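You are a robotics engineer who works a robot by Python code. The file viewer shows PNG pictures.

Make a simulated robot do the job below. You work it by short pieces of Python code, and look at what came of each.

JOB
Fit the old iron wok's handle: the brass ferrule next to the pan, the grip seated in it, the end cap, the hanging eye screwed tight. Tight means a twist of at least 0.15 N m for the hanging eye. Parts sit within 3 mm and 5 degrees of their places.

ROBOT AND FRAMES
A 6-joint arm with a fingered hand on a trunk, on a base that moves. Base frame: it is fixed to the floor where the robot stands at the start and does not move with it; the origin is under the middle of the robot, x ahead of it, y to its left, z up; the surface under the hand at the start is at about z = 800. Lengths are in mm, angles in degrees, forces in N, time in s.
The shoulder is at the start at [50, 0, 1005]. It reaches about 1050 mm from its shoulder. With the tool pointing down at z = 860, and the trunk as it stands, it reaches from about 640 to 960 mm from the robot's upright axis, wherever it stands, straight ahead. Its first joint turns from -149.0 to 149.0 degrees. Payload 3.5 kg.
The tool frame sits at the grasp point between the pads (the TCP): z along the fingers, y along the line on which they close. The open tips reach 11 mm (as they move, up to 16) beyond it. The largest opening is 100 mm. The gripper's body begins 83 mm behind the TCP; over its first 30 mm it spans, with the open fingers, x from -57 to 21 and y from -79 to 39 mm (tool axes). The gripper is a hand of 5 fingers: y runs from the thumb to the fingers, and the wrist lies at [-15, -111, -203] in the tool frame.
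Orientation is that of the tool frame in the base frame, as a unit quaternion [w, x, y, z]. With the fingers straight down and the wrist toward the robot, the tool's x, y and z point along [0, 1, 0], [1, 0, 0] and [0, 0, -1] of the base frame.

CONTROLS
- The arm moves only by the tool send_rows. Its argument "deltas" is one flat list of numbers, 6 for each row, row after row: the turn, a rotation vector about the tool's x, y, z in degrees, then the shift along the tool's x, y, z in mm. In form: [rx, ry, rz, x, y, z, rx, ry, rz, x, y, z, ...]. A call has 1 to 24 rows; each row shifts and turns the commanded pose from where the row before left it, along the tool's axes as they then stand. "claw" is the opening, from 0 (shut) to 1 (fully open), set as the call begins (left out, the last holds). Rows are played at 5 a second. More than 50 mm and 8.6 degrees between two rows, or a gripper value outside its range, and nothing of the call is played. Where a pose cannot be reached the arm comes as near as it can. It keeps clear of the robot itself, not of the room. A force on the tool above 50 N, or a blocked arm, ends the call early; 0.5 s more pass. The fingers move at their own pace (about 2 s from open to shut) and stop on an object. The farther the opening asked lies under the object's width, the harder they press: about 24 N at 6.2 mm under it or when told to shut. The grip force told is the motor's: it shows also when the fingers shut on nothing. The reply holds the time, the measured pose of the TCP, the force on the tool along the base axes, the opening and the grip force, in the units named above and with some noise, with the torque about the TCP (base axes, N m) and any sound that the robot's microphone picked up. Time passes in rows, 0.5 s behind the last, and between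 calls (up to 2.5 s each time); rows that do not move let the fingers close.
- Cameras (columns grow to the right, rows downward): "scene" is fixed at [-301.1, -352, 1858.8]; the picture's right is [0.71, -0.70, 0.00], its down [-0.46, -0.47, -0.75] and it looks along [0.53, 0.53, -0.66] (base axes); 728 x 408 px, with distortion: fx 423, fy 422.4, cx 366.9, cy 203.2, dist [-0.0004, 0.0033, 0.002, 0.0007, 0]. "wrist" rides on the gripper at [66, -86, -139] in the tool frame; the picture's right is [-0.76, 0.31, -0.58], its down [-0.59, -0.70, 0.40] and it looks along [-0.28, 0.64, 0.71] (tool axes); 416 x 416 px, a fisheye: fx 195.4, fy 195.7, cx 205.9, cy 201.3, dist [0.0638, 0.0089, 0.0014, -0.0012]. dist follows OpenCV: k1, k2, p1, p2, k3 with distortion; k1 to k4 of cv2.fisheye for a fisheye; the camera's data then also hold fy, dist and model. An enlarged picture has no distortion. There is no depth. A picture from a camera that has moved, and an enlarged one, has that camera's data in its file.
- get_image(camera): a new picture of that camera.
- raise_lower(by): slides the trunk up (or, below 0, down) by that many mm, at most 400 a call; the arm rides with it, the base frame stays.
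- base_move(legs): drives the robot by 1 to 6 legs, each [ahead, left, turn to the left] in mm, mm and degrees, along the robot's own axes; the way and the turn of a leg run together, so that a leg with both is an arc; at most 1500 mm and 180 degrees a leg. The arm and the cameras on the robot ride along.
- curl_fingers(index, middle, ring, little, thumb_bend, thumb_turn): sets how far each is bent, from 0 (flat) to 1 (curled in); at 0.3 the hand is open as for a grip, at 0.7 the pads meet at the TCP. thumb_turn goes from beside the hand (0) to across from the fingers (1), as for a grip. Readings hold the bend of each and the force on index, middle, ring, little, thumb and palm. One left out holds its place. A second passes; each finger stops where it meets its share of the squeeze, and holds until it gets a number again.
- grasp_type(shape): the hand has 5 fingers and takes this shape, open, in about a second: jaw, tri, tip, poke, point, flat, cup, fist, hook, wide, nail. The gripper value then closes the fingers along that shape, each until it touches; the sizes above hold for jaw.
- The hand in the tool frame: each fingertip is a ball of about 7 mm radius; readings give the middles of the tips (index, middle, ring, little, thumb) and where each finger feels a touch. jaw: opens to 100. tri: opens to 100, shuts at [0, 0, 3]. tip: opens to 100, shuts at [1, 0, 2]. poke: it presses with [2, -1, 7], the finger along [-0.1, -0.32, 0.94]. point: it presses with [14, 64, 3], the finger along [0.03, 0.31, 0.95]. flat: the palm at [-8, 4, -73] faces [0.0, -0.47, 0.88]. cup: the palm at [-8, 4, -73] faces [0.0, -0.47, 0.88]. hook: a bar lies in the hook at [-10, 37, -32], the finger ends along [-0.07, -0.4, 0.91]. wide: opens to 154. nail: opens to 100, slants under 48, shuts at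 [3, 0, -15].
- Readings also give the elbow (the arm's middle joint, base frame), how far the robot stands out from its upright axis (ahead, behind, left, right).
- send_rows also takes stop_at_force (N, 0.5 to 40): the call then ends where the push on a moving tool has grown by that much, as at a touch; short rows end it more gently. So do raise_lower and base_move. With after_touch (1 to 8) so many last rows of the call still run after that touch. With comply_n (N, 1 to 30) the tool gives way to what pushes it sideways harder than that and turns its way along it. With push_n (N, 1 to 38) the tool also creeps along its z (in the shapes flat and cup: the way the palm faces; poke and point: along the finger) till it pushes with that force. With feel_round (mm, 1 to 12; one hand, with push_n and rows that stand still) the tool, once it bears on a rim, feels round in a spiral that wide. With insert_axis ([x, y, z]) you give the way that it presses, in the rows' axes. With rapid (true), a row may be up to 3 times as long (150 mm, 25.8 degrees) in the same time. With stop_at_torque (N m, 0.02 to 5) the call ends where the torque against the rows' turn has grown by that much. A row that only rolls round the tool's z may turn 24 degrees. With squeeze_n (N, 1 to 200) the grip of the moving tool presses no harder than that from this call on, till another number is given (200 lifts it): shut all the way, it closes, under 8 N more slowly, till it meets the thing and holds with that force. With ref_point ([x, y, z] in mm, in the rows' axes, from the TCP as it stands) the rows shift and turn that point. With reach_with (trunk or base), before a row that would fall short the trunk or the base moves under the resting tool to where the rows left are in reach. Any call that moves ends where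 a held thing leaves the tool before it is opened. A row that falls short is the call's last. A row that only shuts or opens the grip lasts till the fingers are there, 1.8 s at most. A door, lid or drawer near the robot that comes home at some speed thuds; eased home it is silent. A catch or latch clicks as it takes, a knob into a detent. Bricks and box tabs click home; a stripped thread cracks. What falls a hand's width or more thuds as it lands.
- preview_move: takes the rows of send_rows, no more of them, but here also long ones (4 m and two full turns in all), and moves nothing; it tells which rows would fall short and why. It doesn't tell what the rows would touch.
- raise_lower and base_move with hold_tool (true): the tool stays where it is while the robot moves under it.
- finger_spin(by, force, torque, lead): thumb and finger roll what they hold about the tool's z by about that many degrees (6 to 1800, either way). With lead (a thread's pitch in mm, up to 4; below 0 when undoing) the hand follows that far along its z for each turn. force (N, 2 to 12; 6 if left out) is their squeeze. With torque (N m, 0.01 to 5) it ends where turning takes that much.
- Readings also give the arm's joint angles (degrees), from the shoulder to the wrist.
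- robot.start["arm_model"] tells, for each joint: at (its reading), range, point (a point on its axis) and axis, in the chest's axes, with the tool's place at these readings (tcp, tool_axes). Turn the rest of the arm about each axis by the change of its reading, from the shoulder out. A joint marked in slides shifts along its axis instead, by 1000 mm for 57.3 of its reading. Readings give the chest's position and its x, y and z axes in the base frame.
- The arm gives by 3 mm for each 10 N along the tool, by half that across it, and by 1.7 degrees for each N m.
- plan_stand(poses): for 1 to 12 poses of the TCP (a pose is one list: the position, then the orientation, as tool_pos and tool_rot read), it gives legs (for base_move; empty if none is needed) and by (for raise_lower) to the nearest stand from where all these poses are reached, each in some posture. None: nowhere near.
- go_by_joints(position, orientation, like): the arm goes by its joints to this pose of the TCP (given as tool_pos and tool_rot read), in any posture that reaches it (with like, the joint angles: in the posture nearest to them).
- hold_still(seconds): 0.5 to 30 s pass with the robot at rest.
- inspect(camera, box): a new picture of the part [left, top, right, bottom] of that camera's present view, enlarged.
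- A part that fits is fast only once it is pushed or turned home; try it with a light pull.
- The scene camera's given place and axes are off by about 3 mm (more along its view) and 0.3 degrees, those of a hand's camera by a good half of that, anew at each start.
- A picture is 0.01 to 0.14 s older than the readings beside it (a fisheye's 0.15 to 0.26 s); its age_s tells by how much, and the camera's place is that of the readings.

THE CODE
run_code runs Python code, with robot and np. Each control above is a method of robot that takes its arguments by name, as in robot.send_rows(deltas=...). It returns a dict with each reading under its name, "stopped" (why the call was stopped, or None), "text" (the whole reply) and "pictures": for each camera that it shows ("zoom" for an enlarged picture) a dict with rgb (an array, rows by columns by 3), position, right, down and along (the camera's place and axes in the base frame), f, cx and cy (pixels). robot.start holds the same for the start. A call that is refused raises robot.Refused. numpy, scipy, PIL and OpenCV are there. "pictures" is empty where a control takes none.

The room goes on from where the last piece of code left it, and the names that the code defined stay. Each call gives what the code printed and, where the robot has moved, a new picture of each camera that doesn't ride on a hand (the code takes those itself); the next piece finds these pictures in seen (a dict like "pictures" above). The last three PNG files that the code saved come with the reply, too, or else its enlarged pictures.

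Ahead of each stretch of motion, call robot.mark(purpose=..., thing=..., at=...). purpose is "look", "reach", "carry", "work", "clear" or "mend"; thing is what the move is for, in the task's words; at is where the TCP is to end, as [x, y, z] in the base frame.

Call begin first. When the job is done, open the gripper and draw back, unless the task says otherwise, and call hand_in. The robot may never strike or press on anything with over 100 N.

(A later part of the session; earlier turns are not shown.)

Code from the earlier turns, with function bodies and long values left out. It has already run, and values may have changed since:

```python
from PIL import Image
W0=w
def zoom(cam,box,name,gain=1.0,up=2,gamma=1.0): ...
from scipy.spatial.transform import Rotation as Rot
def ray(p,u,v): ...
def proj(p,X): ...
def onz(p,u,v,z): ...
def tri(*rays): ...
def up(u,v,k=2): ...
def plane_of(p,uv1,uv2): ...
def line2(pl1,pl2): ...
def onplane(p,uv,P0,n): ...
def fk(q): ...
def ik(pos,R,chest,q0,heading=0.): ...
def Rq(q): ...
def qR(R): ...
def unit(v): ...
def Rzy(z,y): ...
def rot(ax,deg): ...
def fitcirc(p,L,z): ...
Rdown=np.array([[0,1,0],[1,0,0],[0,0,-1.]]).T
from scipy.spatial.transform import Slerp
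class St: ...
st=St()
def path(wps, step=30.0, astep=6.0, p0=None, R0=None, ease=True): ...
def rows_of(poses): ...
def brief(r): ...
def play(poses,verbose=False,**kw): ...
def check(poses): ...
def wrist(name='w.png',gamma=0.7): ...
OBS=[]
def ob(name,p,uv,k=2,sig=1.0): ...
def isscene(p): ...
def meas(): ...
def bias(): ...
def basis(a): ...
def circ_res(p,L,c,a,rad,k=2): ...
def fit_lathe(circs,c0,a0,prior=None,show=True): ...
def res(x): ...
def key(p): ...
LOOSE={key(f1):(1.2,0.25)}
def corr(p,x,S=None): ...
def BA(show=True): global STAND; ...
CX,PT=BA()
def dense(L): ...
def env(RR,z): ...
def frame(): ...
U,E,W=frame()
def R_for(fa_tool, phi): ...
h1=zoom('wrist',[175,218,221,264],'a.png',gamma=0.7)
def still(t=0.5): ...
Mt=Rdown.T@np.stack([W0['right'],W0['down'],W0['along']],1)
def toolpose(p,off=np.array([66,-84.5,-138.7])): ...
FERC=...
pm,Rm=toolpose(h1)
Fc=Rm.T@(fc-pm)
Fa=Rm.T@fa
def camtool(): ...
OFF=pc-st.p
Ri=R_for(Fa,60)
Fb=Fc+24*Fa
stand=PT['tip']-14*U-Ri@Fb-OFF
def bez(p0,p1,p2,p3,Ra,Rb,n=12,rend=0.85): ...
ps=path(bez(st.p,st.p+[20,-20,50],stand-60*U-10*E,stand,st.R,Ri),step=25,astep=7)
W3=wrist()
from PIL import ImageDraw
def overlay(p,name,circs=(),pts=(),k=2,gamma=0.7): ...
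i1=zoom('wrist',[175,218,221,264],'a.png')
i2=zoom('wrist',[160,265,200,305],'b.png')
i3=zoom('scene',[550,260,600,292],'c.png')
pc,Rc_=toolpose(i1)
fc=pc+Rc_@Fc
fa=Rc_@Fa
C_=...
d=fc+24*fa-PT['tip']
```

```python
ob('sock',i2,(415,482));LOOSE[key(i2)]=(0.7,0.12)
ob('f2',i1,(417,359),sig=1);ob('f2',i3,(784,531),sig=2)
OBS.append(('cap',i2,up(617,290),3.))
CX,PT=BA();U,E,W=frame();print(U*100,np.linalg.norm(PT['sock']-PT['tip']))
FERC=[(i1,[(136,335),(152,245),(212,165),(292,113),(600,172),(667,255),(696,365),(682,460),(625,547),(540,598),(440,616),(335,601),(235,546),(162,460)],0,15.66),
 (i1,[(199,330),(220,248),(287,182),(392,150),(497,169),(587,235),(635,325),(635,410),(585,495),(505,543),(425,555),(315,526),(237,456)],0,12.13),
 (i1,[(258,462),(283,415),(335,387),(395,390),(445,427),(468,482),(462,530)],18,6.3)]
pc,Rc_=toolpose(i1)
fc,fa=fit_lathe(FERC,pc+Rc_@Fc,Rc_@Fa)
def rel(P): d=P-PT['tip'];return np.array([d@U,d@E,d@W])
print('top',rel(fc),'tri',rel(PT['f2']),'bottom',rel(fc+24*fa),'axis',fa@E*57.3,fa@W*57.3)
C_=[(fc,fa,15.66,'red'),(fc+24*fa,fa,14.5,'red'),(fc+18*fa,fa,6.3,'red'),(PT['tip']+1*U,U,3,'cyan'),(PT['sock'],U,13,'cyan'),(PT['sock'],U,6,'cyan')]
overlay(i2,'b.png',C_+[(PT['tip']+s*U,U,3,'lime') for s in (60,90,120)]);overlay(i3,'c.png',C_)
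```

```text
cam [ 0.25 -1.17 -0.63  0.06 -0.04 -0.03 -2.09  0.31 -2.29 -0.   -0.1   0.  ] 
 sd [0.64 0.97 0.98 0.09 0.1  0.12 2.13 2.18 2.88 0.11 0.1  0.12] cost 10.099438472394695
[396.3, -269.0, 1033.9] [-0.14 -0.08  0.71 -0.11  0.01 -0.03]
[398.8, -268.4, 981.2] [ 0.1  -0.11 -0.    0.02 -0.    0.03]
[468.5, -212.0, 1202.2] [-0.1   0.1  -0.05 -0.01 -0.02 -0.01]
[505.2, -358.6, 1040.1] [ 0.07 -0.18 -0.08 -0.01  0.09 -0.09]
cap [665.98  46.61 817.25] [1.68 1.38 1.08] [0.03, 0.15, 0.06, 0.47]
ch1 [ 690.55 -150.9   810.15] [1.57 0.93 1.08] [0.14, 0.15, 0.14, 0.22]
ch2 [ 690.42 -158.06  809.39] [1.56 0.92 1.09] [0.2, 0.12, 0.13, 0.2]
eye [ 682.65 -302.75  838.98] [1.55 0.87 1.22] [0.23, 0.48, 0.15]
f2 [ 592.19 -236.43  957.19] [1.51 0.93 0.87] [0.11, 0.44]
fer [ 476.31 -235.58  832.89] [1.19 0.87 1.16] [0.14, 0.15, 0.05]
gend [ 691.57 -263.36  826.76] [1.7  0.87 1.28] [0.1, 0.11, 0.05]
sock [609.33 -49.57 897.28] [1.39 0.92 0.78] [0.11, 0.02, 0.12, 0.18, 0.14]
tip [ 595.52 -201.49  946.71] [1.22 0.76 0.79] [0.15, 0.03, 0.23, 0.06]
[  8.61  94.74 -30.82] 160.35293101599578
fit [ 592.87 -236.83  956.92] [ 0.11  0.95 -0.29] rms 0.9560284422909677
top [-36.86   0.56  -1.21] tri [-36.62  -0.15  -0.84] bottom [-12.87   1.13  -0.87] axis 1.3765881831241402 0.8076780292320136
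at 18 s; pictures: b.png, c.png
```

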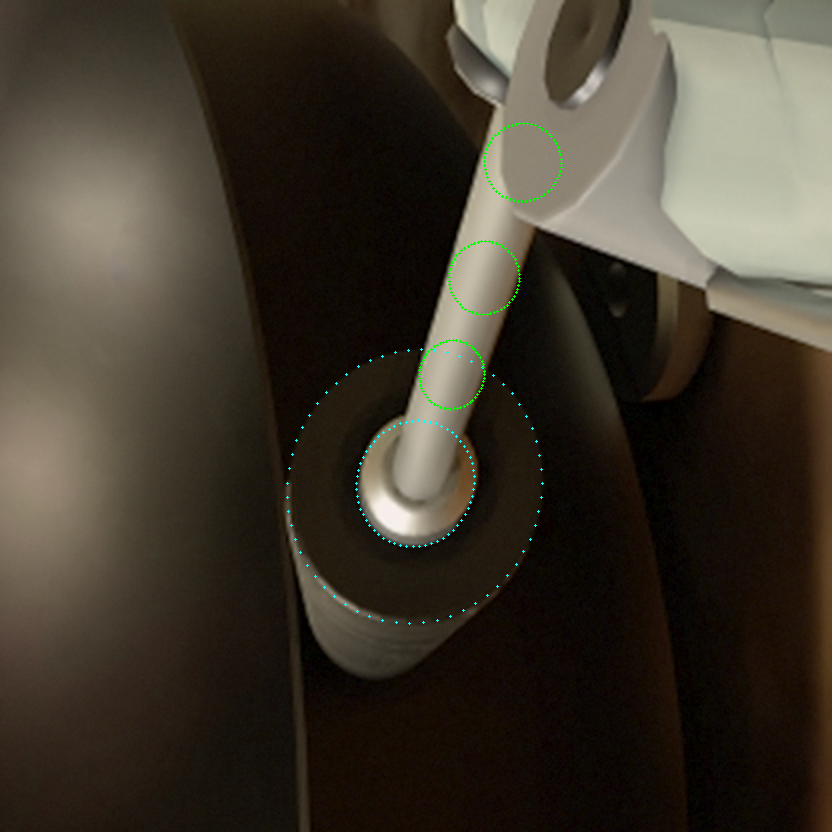

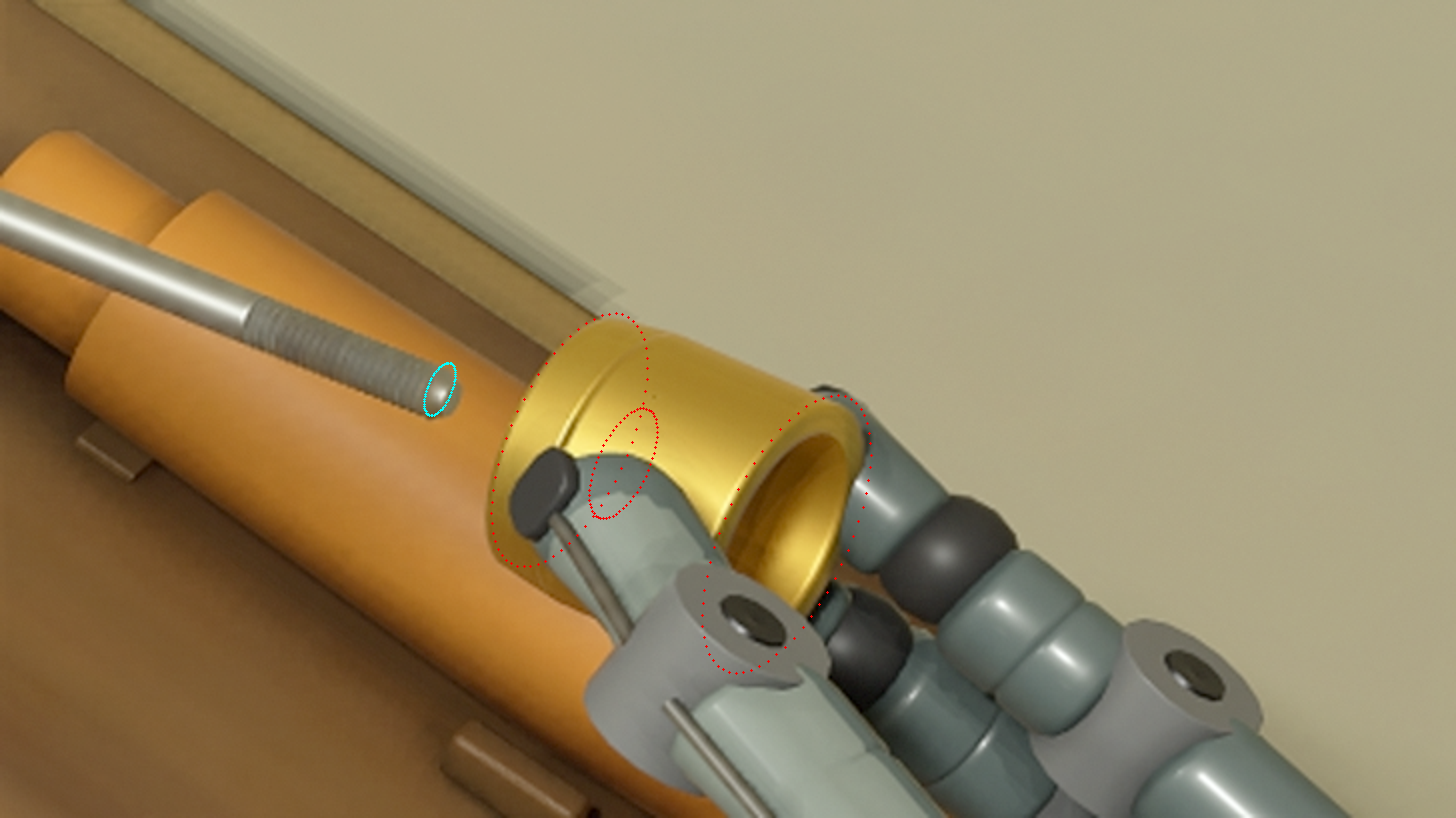

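```python
def align(fa): 
    v=np.cross(fa,U);return Rot.from_rotvec(v).as_matrix()
def move_part(cur,target,dR):
    # commanded pose that takes the held point cur to target with extra turn dR
    pm,_=meas();return target+dR@(pm-cur)-(pm-st.p),dR@st.R
fb=fc+24*fa-0.3*E
dR=align(fa)
w1=move_part(fb,PT['tip']-3*U,dR);w2=move_part(fb,PT['sock']-13*U,dR)
ps=path([w1,w2],step=12,ease=False)
r=play(ps,stop_at_force=5)
r=still(0.5);print(r['text'])
j1=zoom('wrist',[165,222,225,282],'a.png',gamma=0.7);j3=zoom('scene',[495,238,545,270],'c.png',gamma=0.7)
```

```text
t 24.9 stop None pos [604.0, -81.3, 904.1] F [0.0, 0.5, -0.9] T [-0.06, 0.01, 0.0] w 20.1 ff [7.0, 7.9, 0.0, 0.0, 13.8, 0.0] q [25.0, 82.9, 0.0, 6.5, 78.1, -65.0, 24.2]
  err [-2.    0.33  0.25] [ 0.1  -0.1   0.03]
time: 25.5
tool_pos: [604.0, -81.5, 904.1]
tool_rot: [-0.568, 0.633, 0.263, 0.456]
wrist_force: [0.3, 0.1, -0.6]
mean force: [0.41, -0.17, -0.75]
torque: [-0.02, 0.0, 0.02]
grip_width: 20.1
finger_force: 15.0
shape: tri
bend: [0.64, 0.65, 1.0, 1.0, 0.58, 1.0]
finger forces: [6.9, 7.9, 0.1, 0.0, 13.8, 0.1]
fingertips: [[8.1, 15.1, 4.4], [-10.3, 14.2, 3.9], [-23.1, -19.3, -55.0], [-32.1, -16.7, -62.7], [-0.5, -22.9, 4.1]]
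touch: [[7.4, 10.9, 3.6], [-7.8, 9.2, 5.0], -, -, [0.7, -18.1, 2.9]]
joint angles: [25.0, 83.0, 0.0, 6.5, 78.1, -65.1, 24.2]
elbow: [355.0, -205.2, 944.5]
trunk travel left (down, up): [-500.0, 210.0]
robot x, y, heading: [-143.0, 0.1, -0.0]
stands out: [777.0, 331.0, 310.0, 310.0]
chest position: [-137.0, -0.3, 1005.5]
chest axes: [[1.0, -0.0016, -0.0008], [0.0016, 1.0, -0.0001], [0.0008, 0.0001, 1.0]]
a.png 6.42 times; it has an f, cx and cy of its own (416, 416, 3) 1254.3 282.5 -133.1
c.png 12.75 times; it has an f, cx and cy of its own (409, 728, 3) 5393.4 -1585.4 -441.8
at 25 s; pictures: scene, a.png, c.png
```

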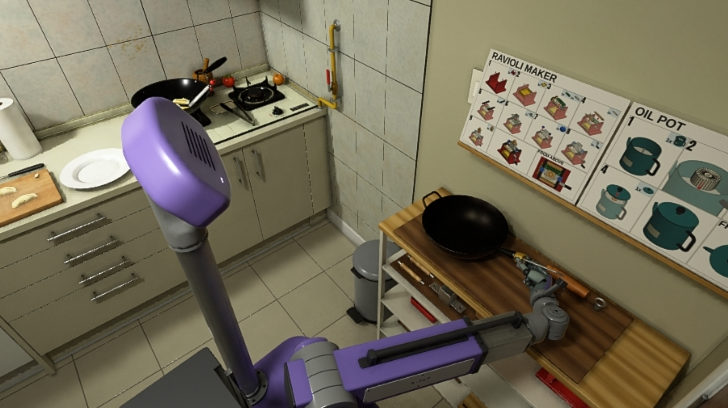

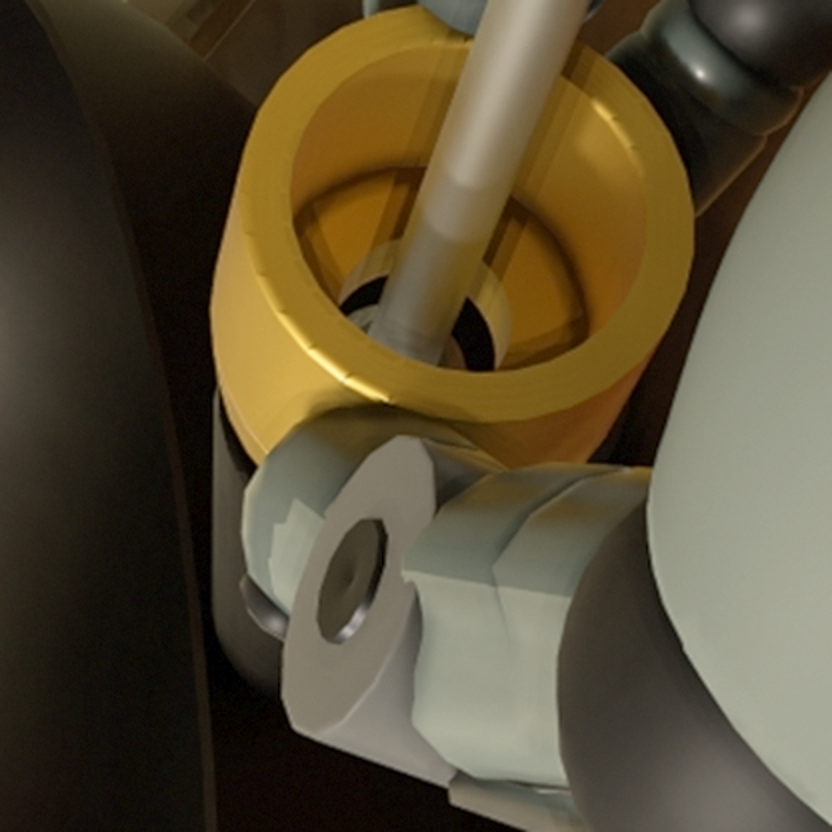

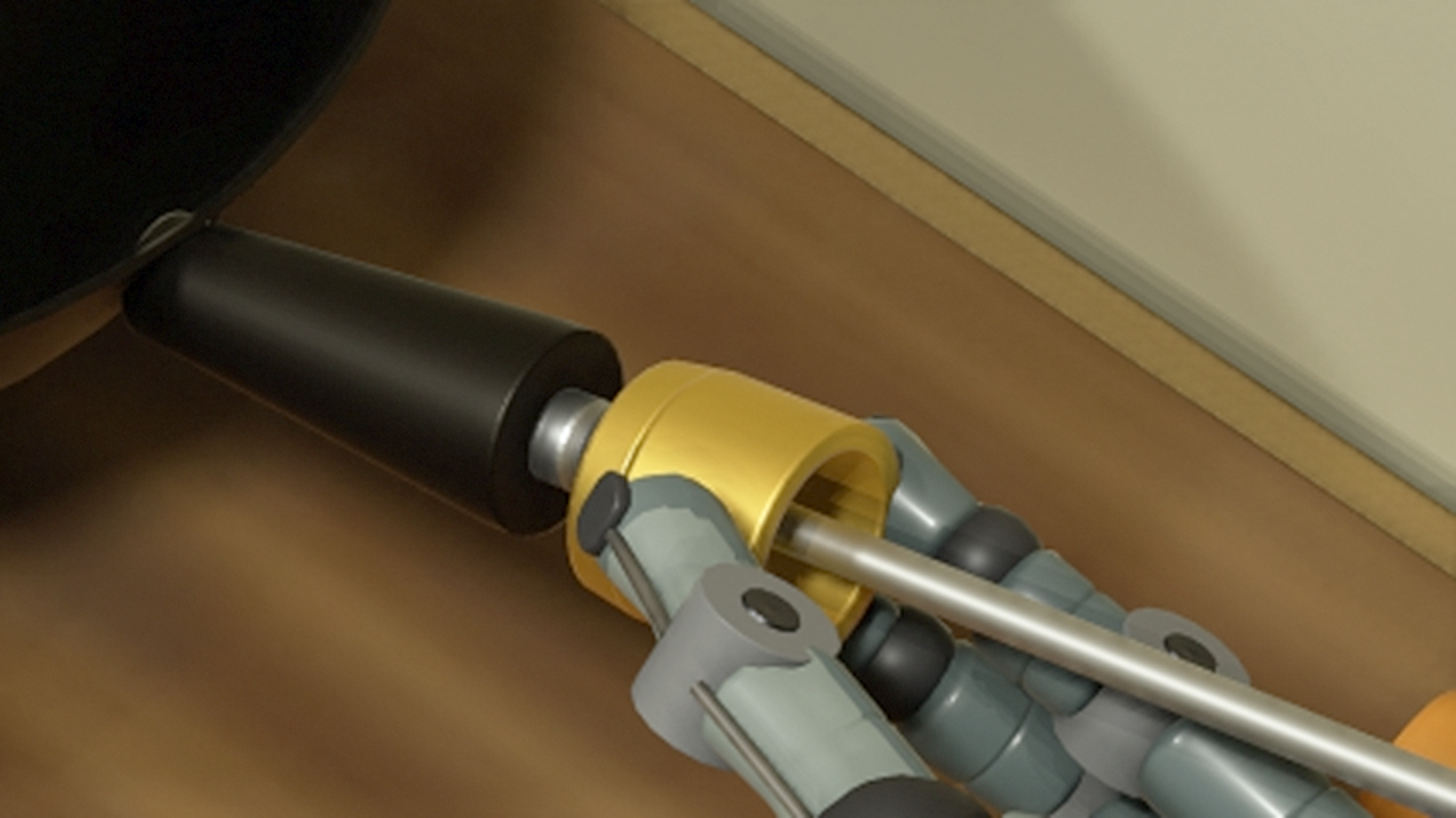

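```python
robot.mark(purpose='work',thing='brass ferrule',at=[float(v) for v in meas()[0]+13*U])
p0=meas()[0]
ps=path([(st.p+17*U+0.3*E,st.R)],step=1.7,ease=False)
r=play(ps,stop_at_force=7,verbose=True)
def uew(v): v=np.array(v,float);return np.array([v@U,v@E,v@W])
print('moved',uew(meas()[0]-p0),'F',uew(r['wrist_force']))
j4=zoom('scene',[495,238,545,270],'c.png',gamma=0.7)
```

```text
time: 27.9
tool_pos: [606.0, -69.3, 900.2]
tool_rot: [-0.569, 0.632, 0.261, 0.458]
wrist_force: [0.7, -5.5, 1.5]
torque: [-0.06, -0.03, -0.04]
grip_width: 20.1
finger_force: 15.0
shape: tri
bend: [0.64, 0.65, 1.0, 1.0, 0.58, 1.0]
finger forces: [7.6, 7.9, 0.1, 0.0, 13.9, 0.0]
fingertips: [[8.1, 15.1, 4.4], [-10.3, 14.2, 3.9], [-23.1, -19.3, -55.0], [-32.1, -16.7, -62.7], [-0.5, -22.9, 4.1]]
touch: [[6.8, 10.7, 2.5], [-8.0, 8.1, 5.0], -, -, [1.5, -18.2, 2.9]]
joint angles: [23.7, 82.5, 0.0, 6.3, 78.4, -63.5, 24.0]
elbow: [352.5, -197.3, 942.8]
joints allow a turn about the tool's z of: [90.0, -80.0]
trunk travel left (down, up): [-500.0, 210.0]
robot x, y, heading: [-143.0, 0.1, -0.0]
stands out: [779.0, 331.0, 310.0, 310.0]
chest position: [-137.2, -0.9, 1005.5]
chest axes: [[1.0, -0.0019, -0.0007], [0.0019, 1.0, 0.0004], [0.0007, -0.0004, 1.0]]
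  err [-1.76 -3.75  1.59] [ 0.19 -0.11 -0.1 ]
moved [12.93  0.89  0.09] F [-5.61  1.19 -0.24]
c.png 12.75 times; it has an f, cx and cy of its own (409, 728, 3) 5393.4 -1585.4 -441.8
at 28 s; pictures: scene, c.png
```

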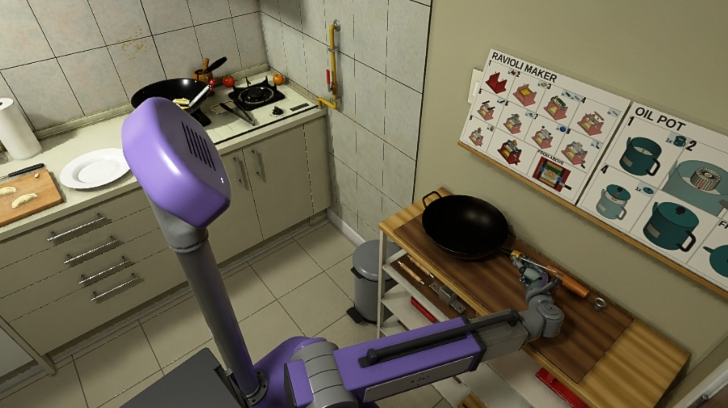

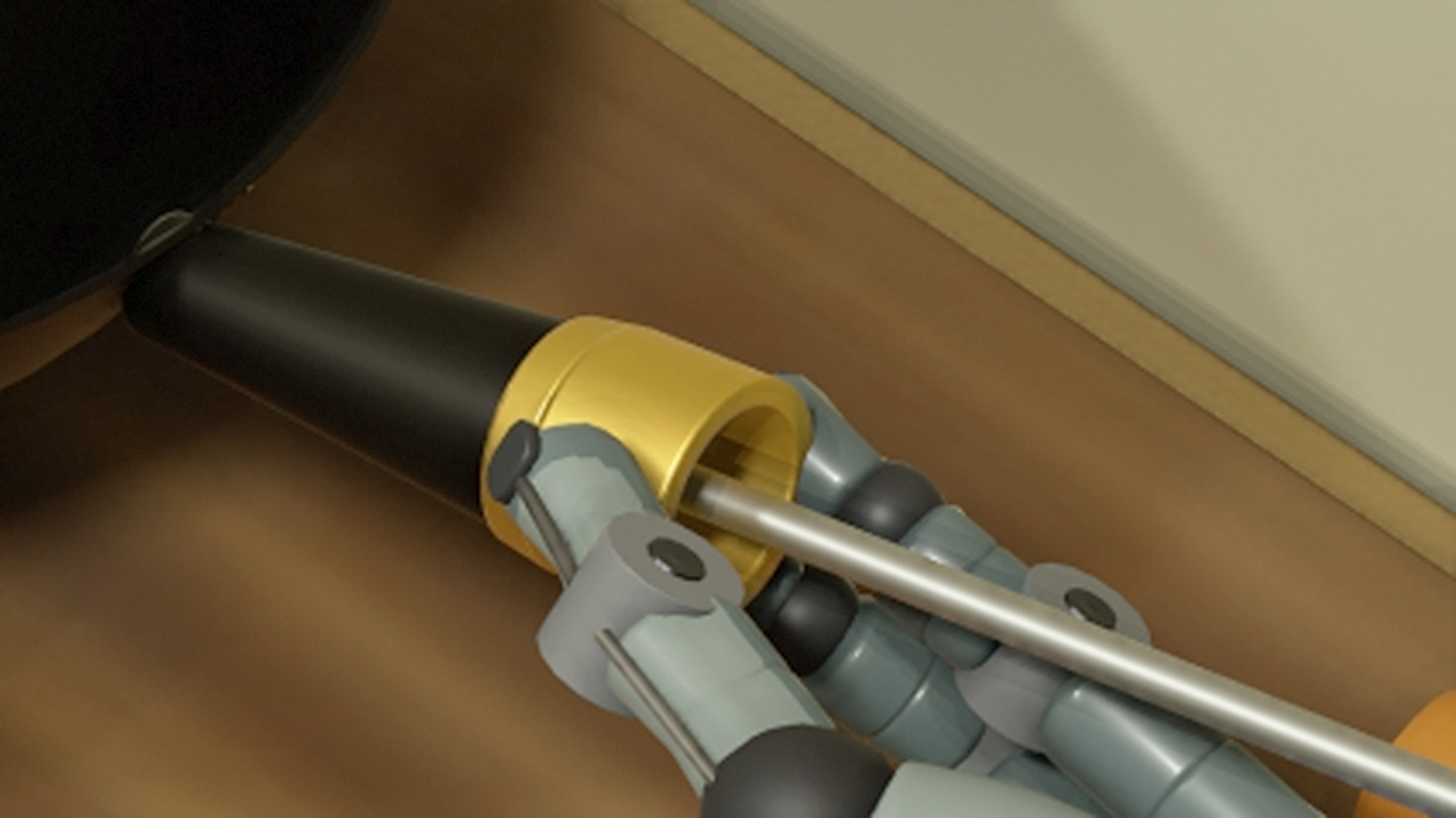

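```python
j5=zoom('wrist',[175,218,221,264],'a.png',gamma=0.7)
S=PT['sock']
C_=[(S-24*U,U,15.66,'red'),(S-24*U,U,12.13,'red'),(S,U,14.3,'red'),(S-6*U,U,6.3,'cyan')]
overlay(j4,'c.png',C_);overlay(j5,'a.png',C_)
```

```text
a.png 7.94 times; it has an f, cx and cy of its own (416, 416, 3) 1551.9 273.1 -115.8
at 28 s; pictures: c.png, a.png
```

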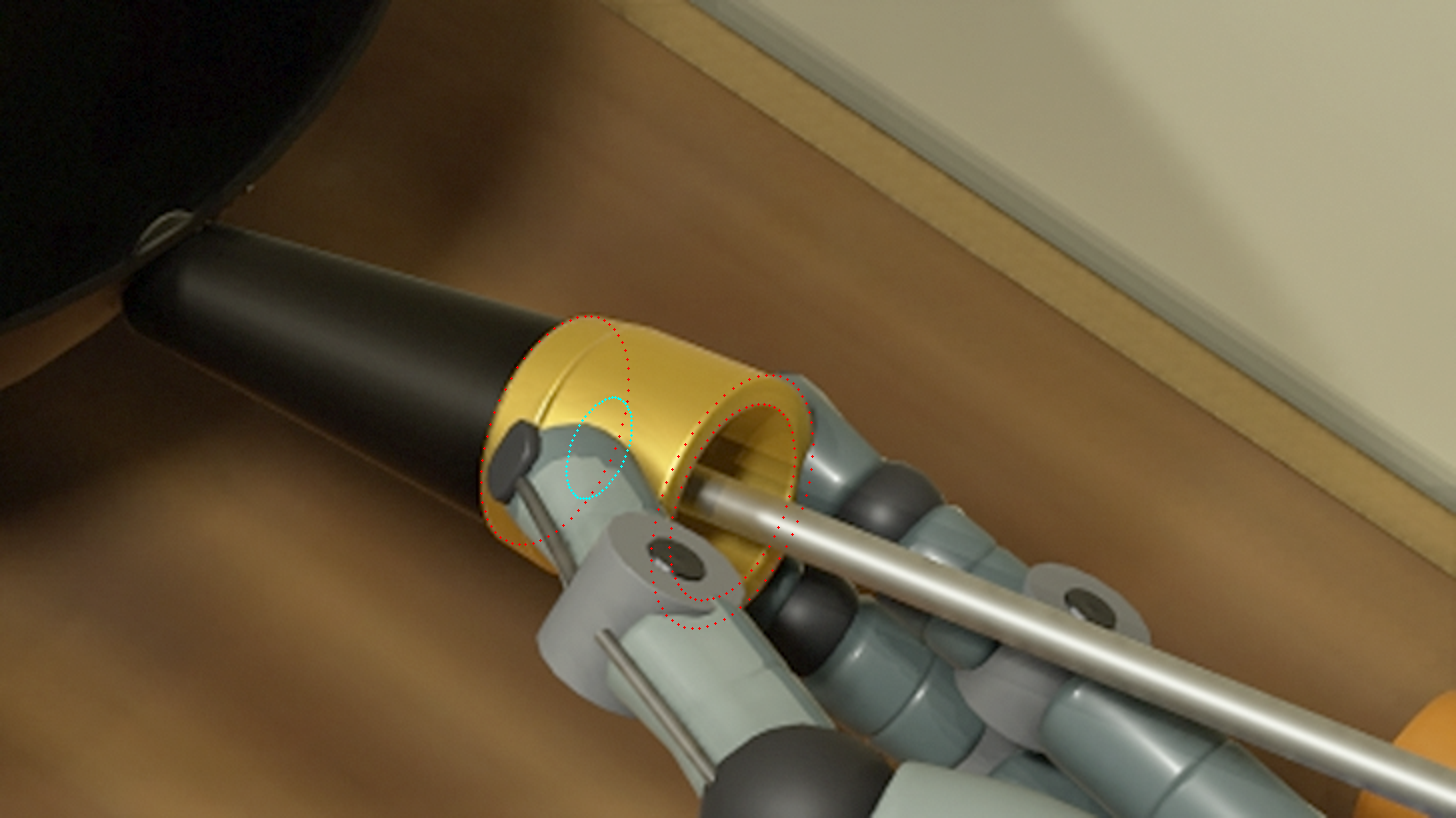

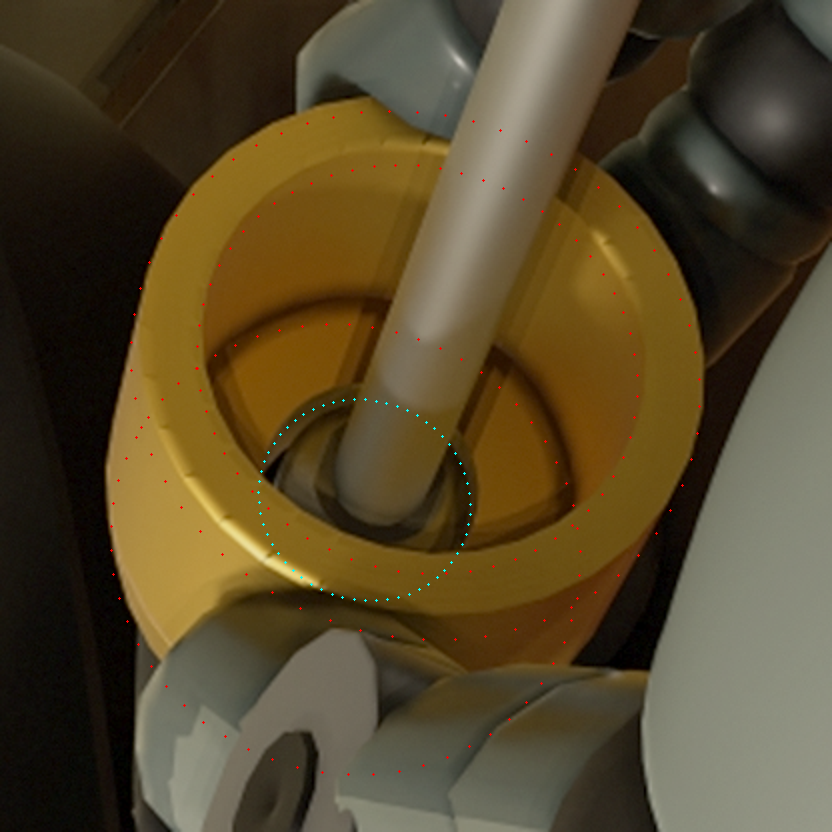

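```python
A_=unit([0,0.88,0.47]);N_=np.array([0,-A_[2],A_[1]])
def Rflat(psi,th,roll=0):
    ps_,t=np.radians(psi),np.radians(th)
    a=np.array([np.cos(ps_)*np.cos(t),np.sin(ps_)*np.cos(t),-np.sin(t)]);n=np.array([-np.cos(ps_)*np.sin(t),-np.sin(ps_)*np.sin(t),-np.cos(t)])
    return rot(a,roll)@Rzy(n,a)@Rzy(N_,A_).T
Rc=Rflat(38,16)
tgt=np.array([545,-55,905.])-Rc@np.array([14,102,-22.]);print(tgt)
robot.mark(purpose='clear',thing='brass ferrule',at=[float(v) for v in st.p-40*U-14*W-70*E])
r=play([(st.p-2*U,st.R)]+[(st.p-2*U,st.R)]*3,claw=0.65)
p1=st.p-38*U-14*W;p2=p1-8*U-70*E
ps=path([(p1,st.R),(p2,st.R)],step=18)
check(ps)
r=play(ps)
robot.mark(purpose='reach',thing='end cap',at=[float(v) for v in tgt])
ps=path([(tgt,Rc)],step=20,astep=7)
check(ps)
r=play(ps)
r=robot.curl_fingers(index=0.04,middle=0,ring=0,little=0,thumb_bend=0,thumb_turn=0);st.r=r;print(r['text'])
r=still()
W4=wrist()
k3=zoom('scene',[440,225,600,345],'c.png',gamma=0.7)
```

```text
[ 478.67 -124.59  862.1 ]
t 29.1 stop None pos [605.6, -65.5, 901.7] F [1.1, 0.2, 0.0] T [0.04, -0.02, 0.0] w 51.1 ff [0.0, 0.1, 0.1, 0.0, 0.0, 0.0] q [23.6, 82.5, 0.0, 6.3, 78.3, -63.6, 24.1]
  err [-1.99  1.95  2.47] [ 0.07 -0.03  0.1 ]
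8 rows; qmin [ 24.25  81.74   0.     3.71  78.15 -70.29  21.79] qmax [ 30.82  82.34   0.     7.14  78.27 -64.03  23.84] ok True
t 31.3 stop None pos [531.1, -108.8, 900.2] F [0.6, 0.0, 0.4] T [-0.01, 0.0, 0.02] w 66.7 ff [0.0, 0.0, 0.1, 0.0, 0.0, 0.0] q [30.8, 81.9, 0.0, 3.6, 78.2, -70.5, 21.9]
  err [-2.42  0.19  0.11] [ 0.07 -0.03  0.1 ]
21 rows; qmin [ 26.67  81.92   0.     1.81  45.42 -79.43 -70.14] qmax [ 31.57  93.49   0.     5.03  77.71 -70.79  20.24] ok True
t 35.8 stop None pos [477.5, -125.4, 862.6] F [-0.3, -0.8, 0.3] T [-0.01, 0.01, 0.02] w 66.7 ff [0.0, 0.1, 0.1, 0.1, 0.0, 0.0] q [26.7, 93.7, 0.0, 1.8, 45.4, -73.8, -69.9]
  err [-1.17 -0.81  0.5 ] [-0.05  0.07 -0.15]
time: 37.1
tool_pos: [477.5, -125.4, 862.7]
tool_rot: [0.046, 0.437, 0.893, 0.094]
wrist_force: [1.6, 0.3, -0.1]
mean force: [-0.13, 0.0, 0.01]
torque: [0.0, 0.03, -0.02]
grip_width: 113.9
finger_force: 0.0
shape: fingers
bend: [0.27, 0.21, 0.81, 0.86, 0.08, 0.86]
finger forces: [0.0, 0.0, 0.0, 0.0, 0.0, 0.0]
fingertips: [[7.6, 60.6, -1.7], [-11.2, 72.0, -1.8], [-26.5, -4.1, -20.7], [-36.8, -8.8, -35.5], [23.4, -68.8, -2.5]]
joint angles: [26.7, 93.7, 0.0, 1.8, 45.4, -73.8, -69.9]
elbow: [278.8, -188.0, 1030.5]
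trunk travel left (down, up): [-500.0, 210.0]
robot x, y, heading: [-143.0, 0.1, -0.0]
stands out: [689.0, 331.0, 310.0, 310.0]
chest position: [-137.3, -0.3, 1005.5]
chest axes: [[1.0, -0.0016, -0.0005], [0.0016, 1.0, -0.0002], [0.0005, 0.0002, 1.0]]
c.png 3.40 times; it has an f, cx and cy of its own (409, 728, 3) 1440.0 -156.4 -73.5
at 38 s; pictures: scene, w.png, c.png
```

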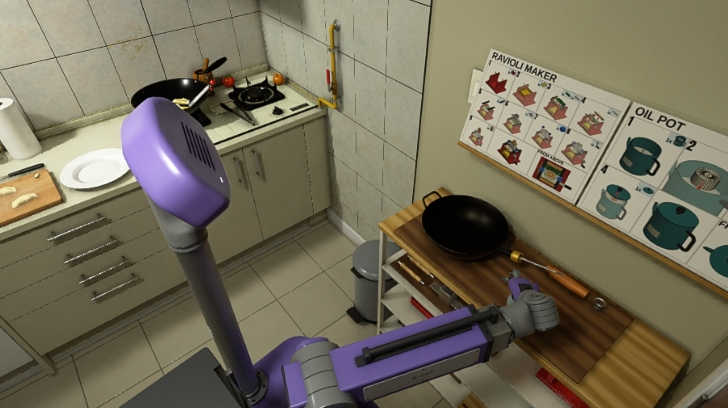

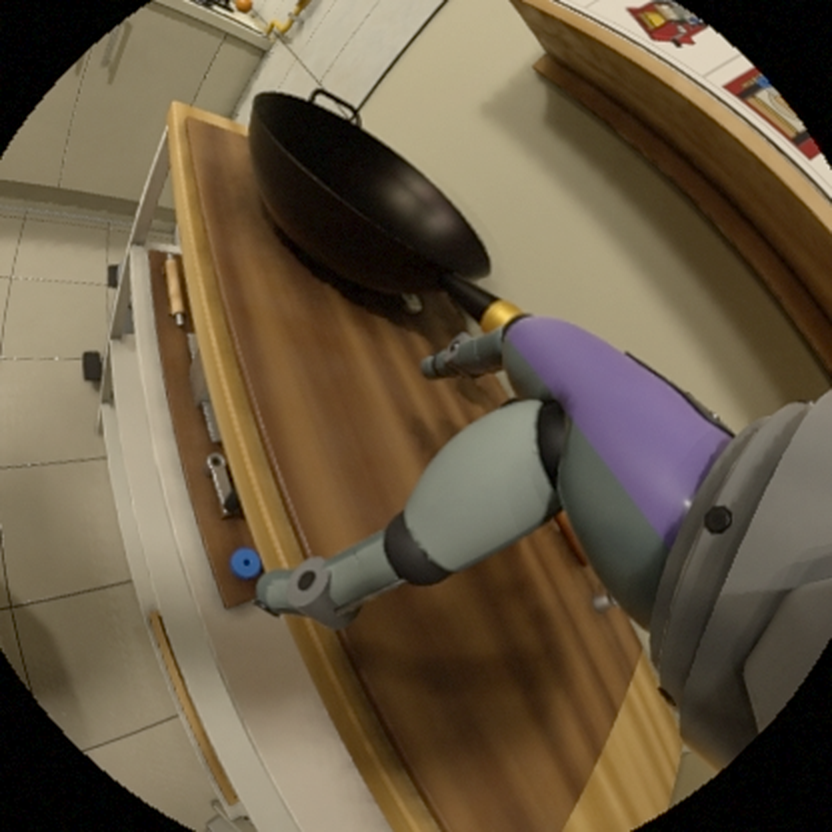

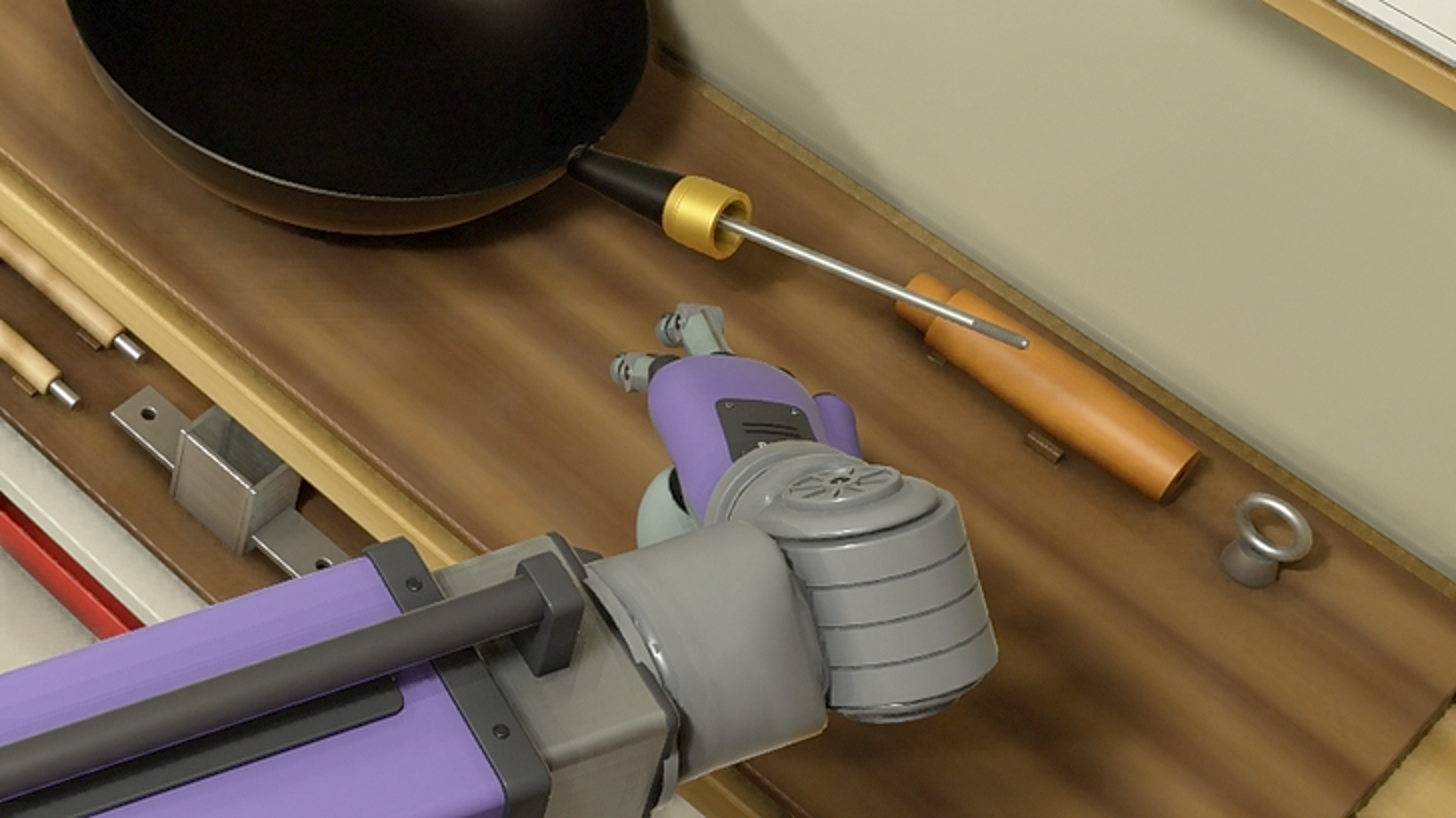

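```python
r=still(2.5);print(r['bend'],r['fingertips'])
if max(r['bend'])>0.08:
    r=still(1.5);print(r['bend'],r['fingertips'])
W4=wrist()
k3=zoom('scene',[470,245,580,330],'c.png',gamma=0.7)
```

```text
[0.04, 0.0, 0.2, 0.35, 0.1, 0.72] [[11.9, 87.7, -22.4], [-10.9, 103.0, -24.0], [-30.8, 71.7, -12.6], [-46.8, 50.8, -24.0], [46.5, -77.7, -14.3]]
[0.04, 0.0, 0.06, 0.1, 0.11, 0.45] [[11.9, 87.7, -22.4], [-10.9, 103.0, -24.0], [-32.1, 88.0, -20.9], [-52.0, 67.9, -33.8], [77.8, -69.2, -32.4]]
c.png 4.80 times; it has an f, cx and cy of its own (409, 728, 3) 2031.5 -394.0 -199.8
at 42 s; pictures: scene, w.png, c.png
```

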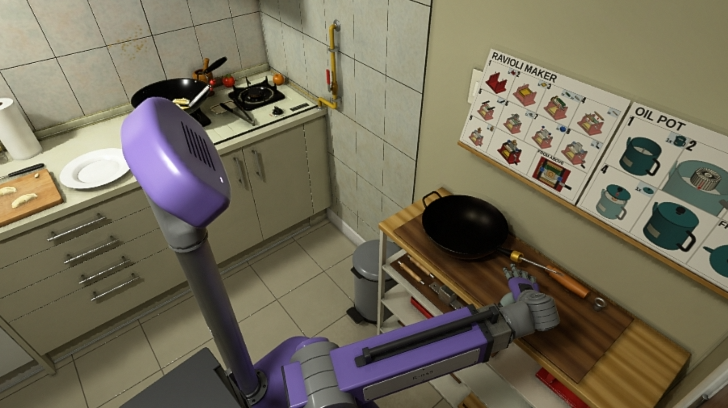

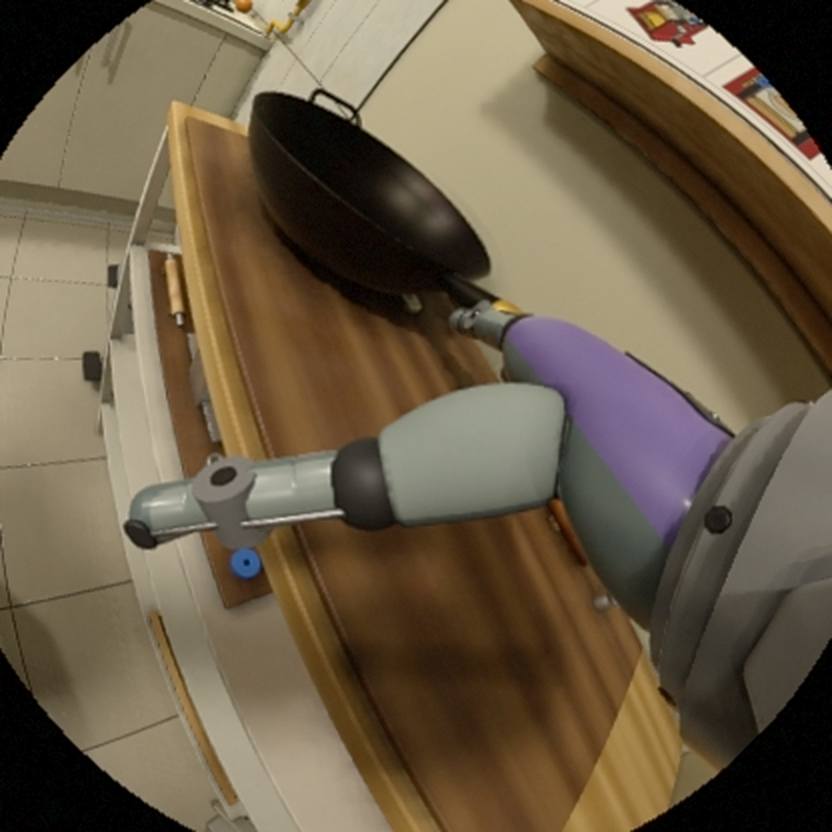

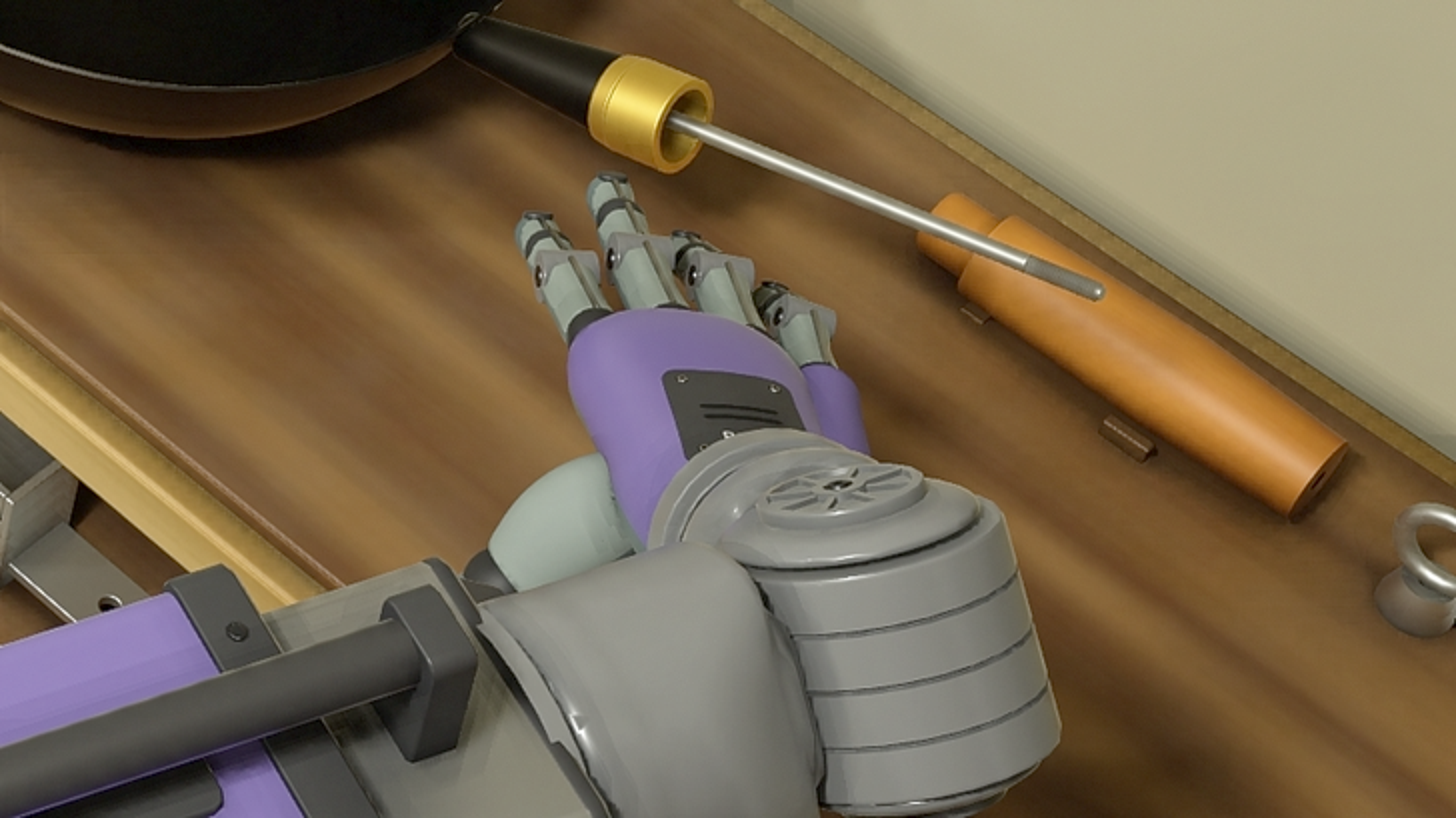

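```python
r=still(2.5);print(r['bend'],r['fingertips'])
TIPS=np.array(r['fingertips'])
for t in TIPS: print('x,along,normal',t[0],round(t@A_,1),round(t@N_,1))
W4=wrist()
k3=zoom('scene',[470,245,580,330],'c.png',gamma=0.7)
k4=zoom('wrist',[190,130,250,190],'a.png',gamma=0.5)
```

```text
[0.04, 0.0, 0.0, 0.0, 0.07, 0.08] [[11.9, 87.7, -22.4], [-10.9, 103.0, -24.0], [-31.7, 94.7, -28.0], [-54.0, 72.6, -38.0], [107.2, -46.3, -79.8]]
x,along,normal 11.9 66.8 -61.1
x,along,normal -10.9 79.5 -69.7
x,along,normal -31.7 70.3 -69.3
x,along,normal -54.0 46.1 -67.7
x,along,normal 107.2 -78.4 -48.6
c.png 4.80 times; it has an f, cx and cy of its own (409, 728, 3) 2031.5 -394.0 -199.8
a.png 6.54 times; it has an f, cx and cy of its own (416, 416, 3) 1278.4 110.2 489.9
at 44 s; pictures: scene, w.png, c.png, a.png
```

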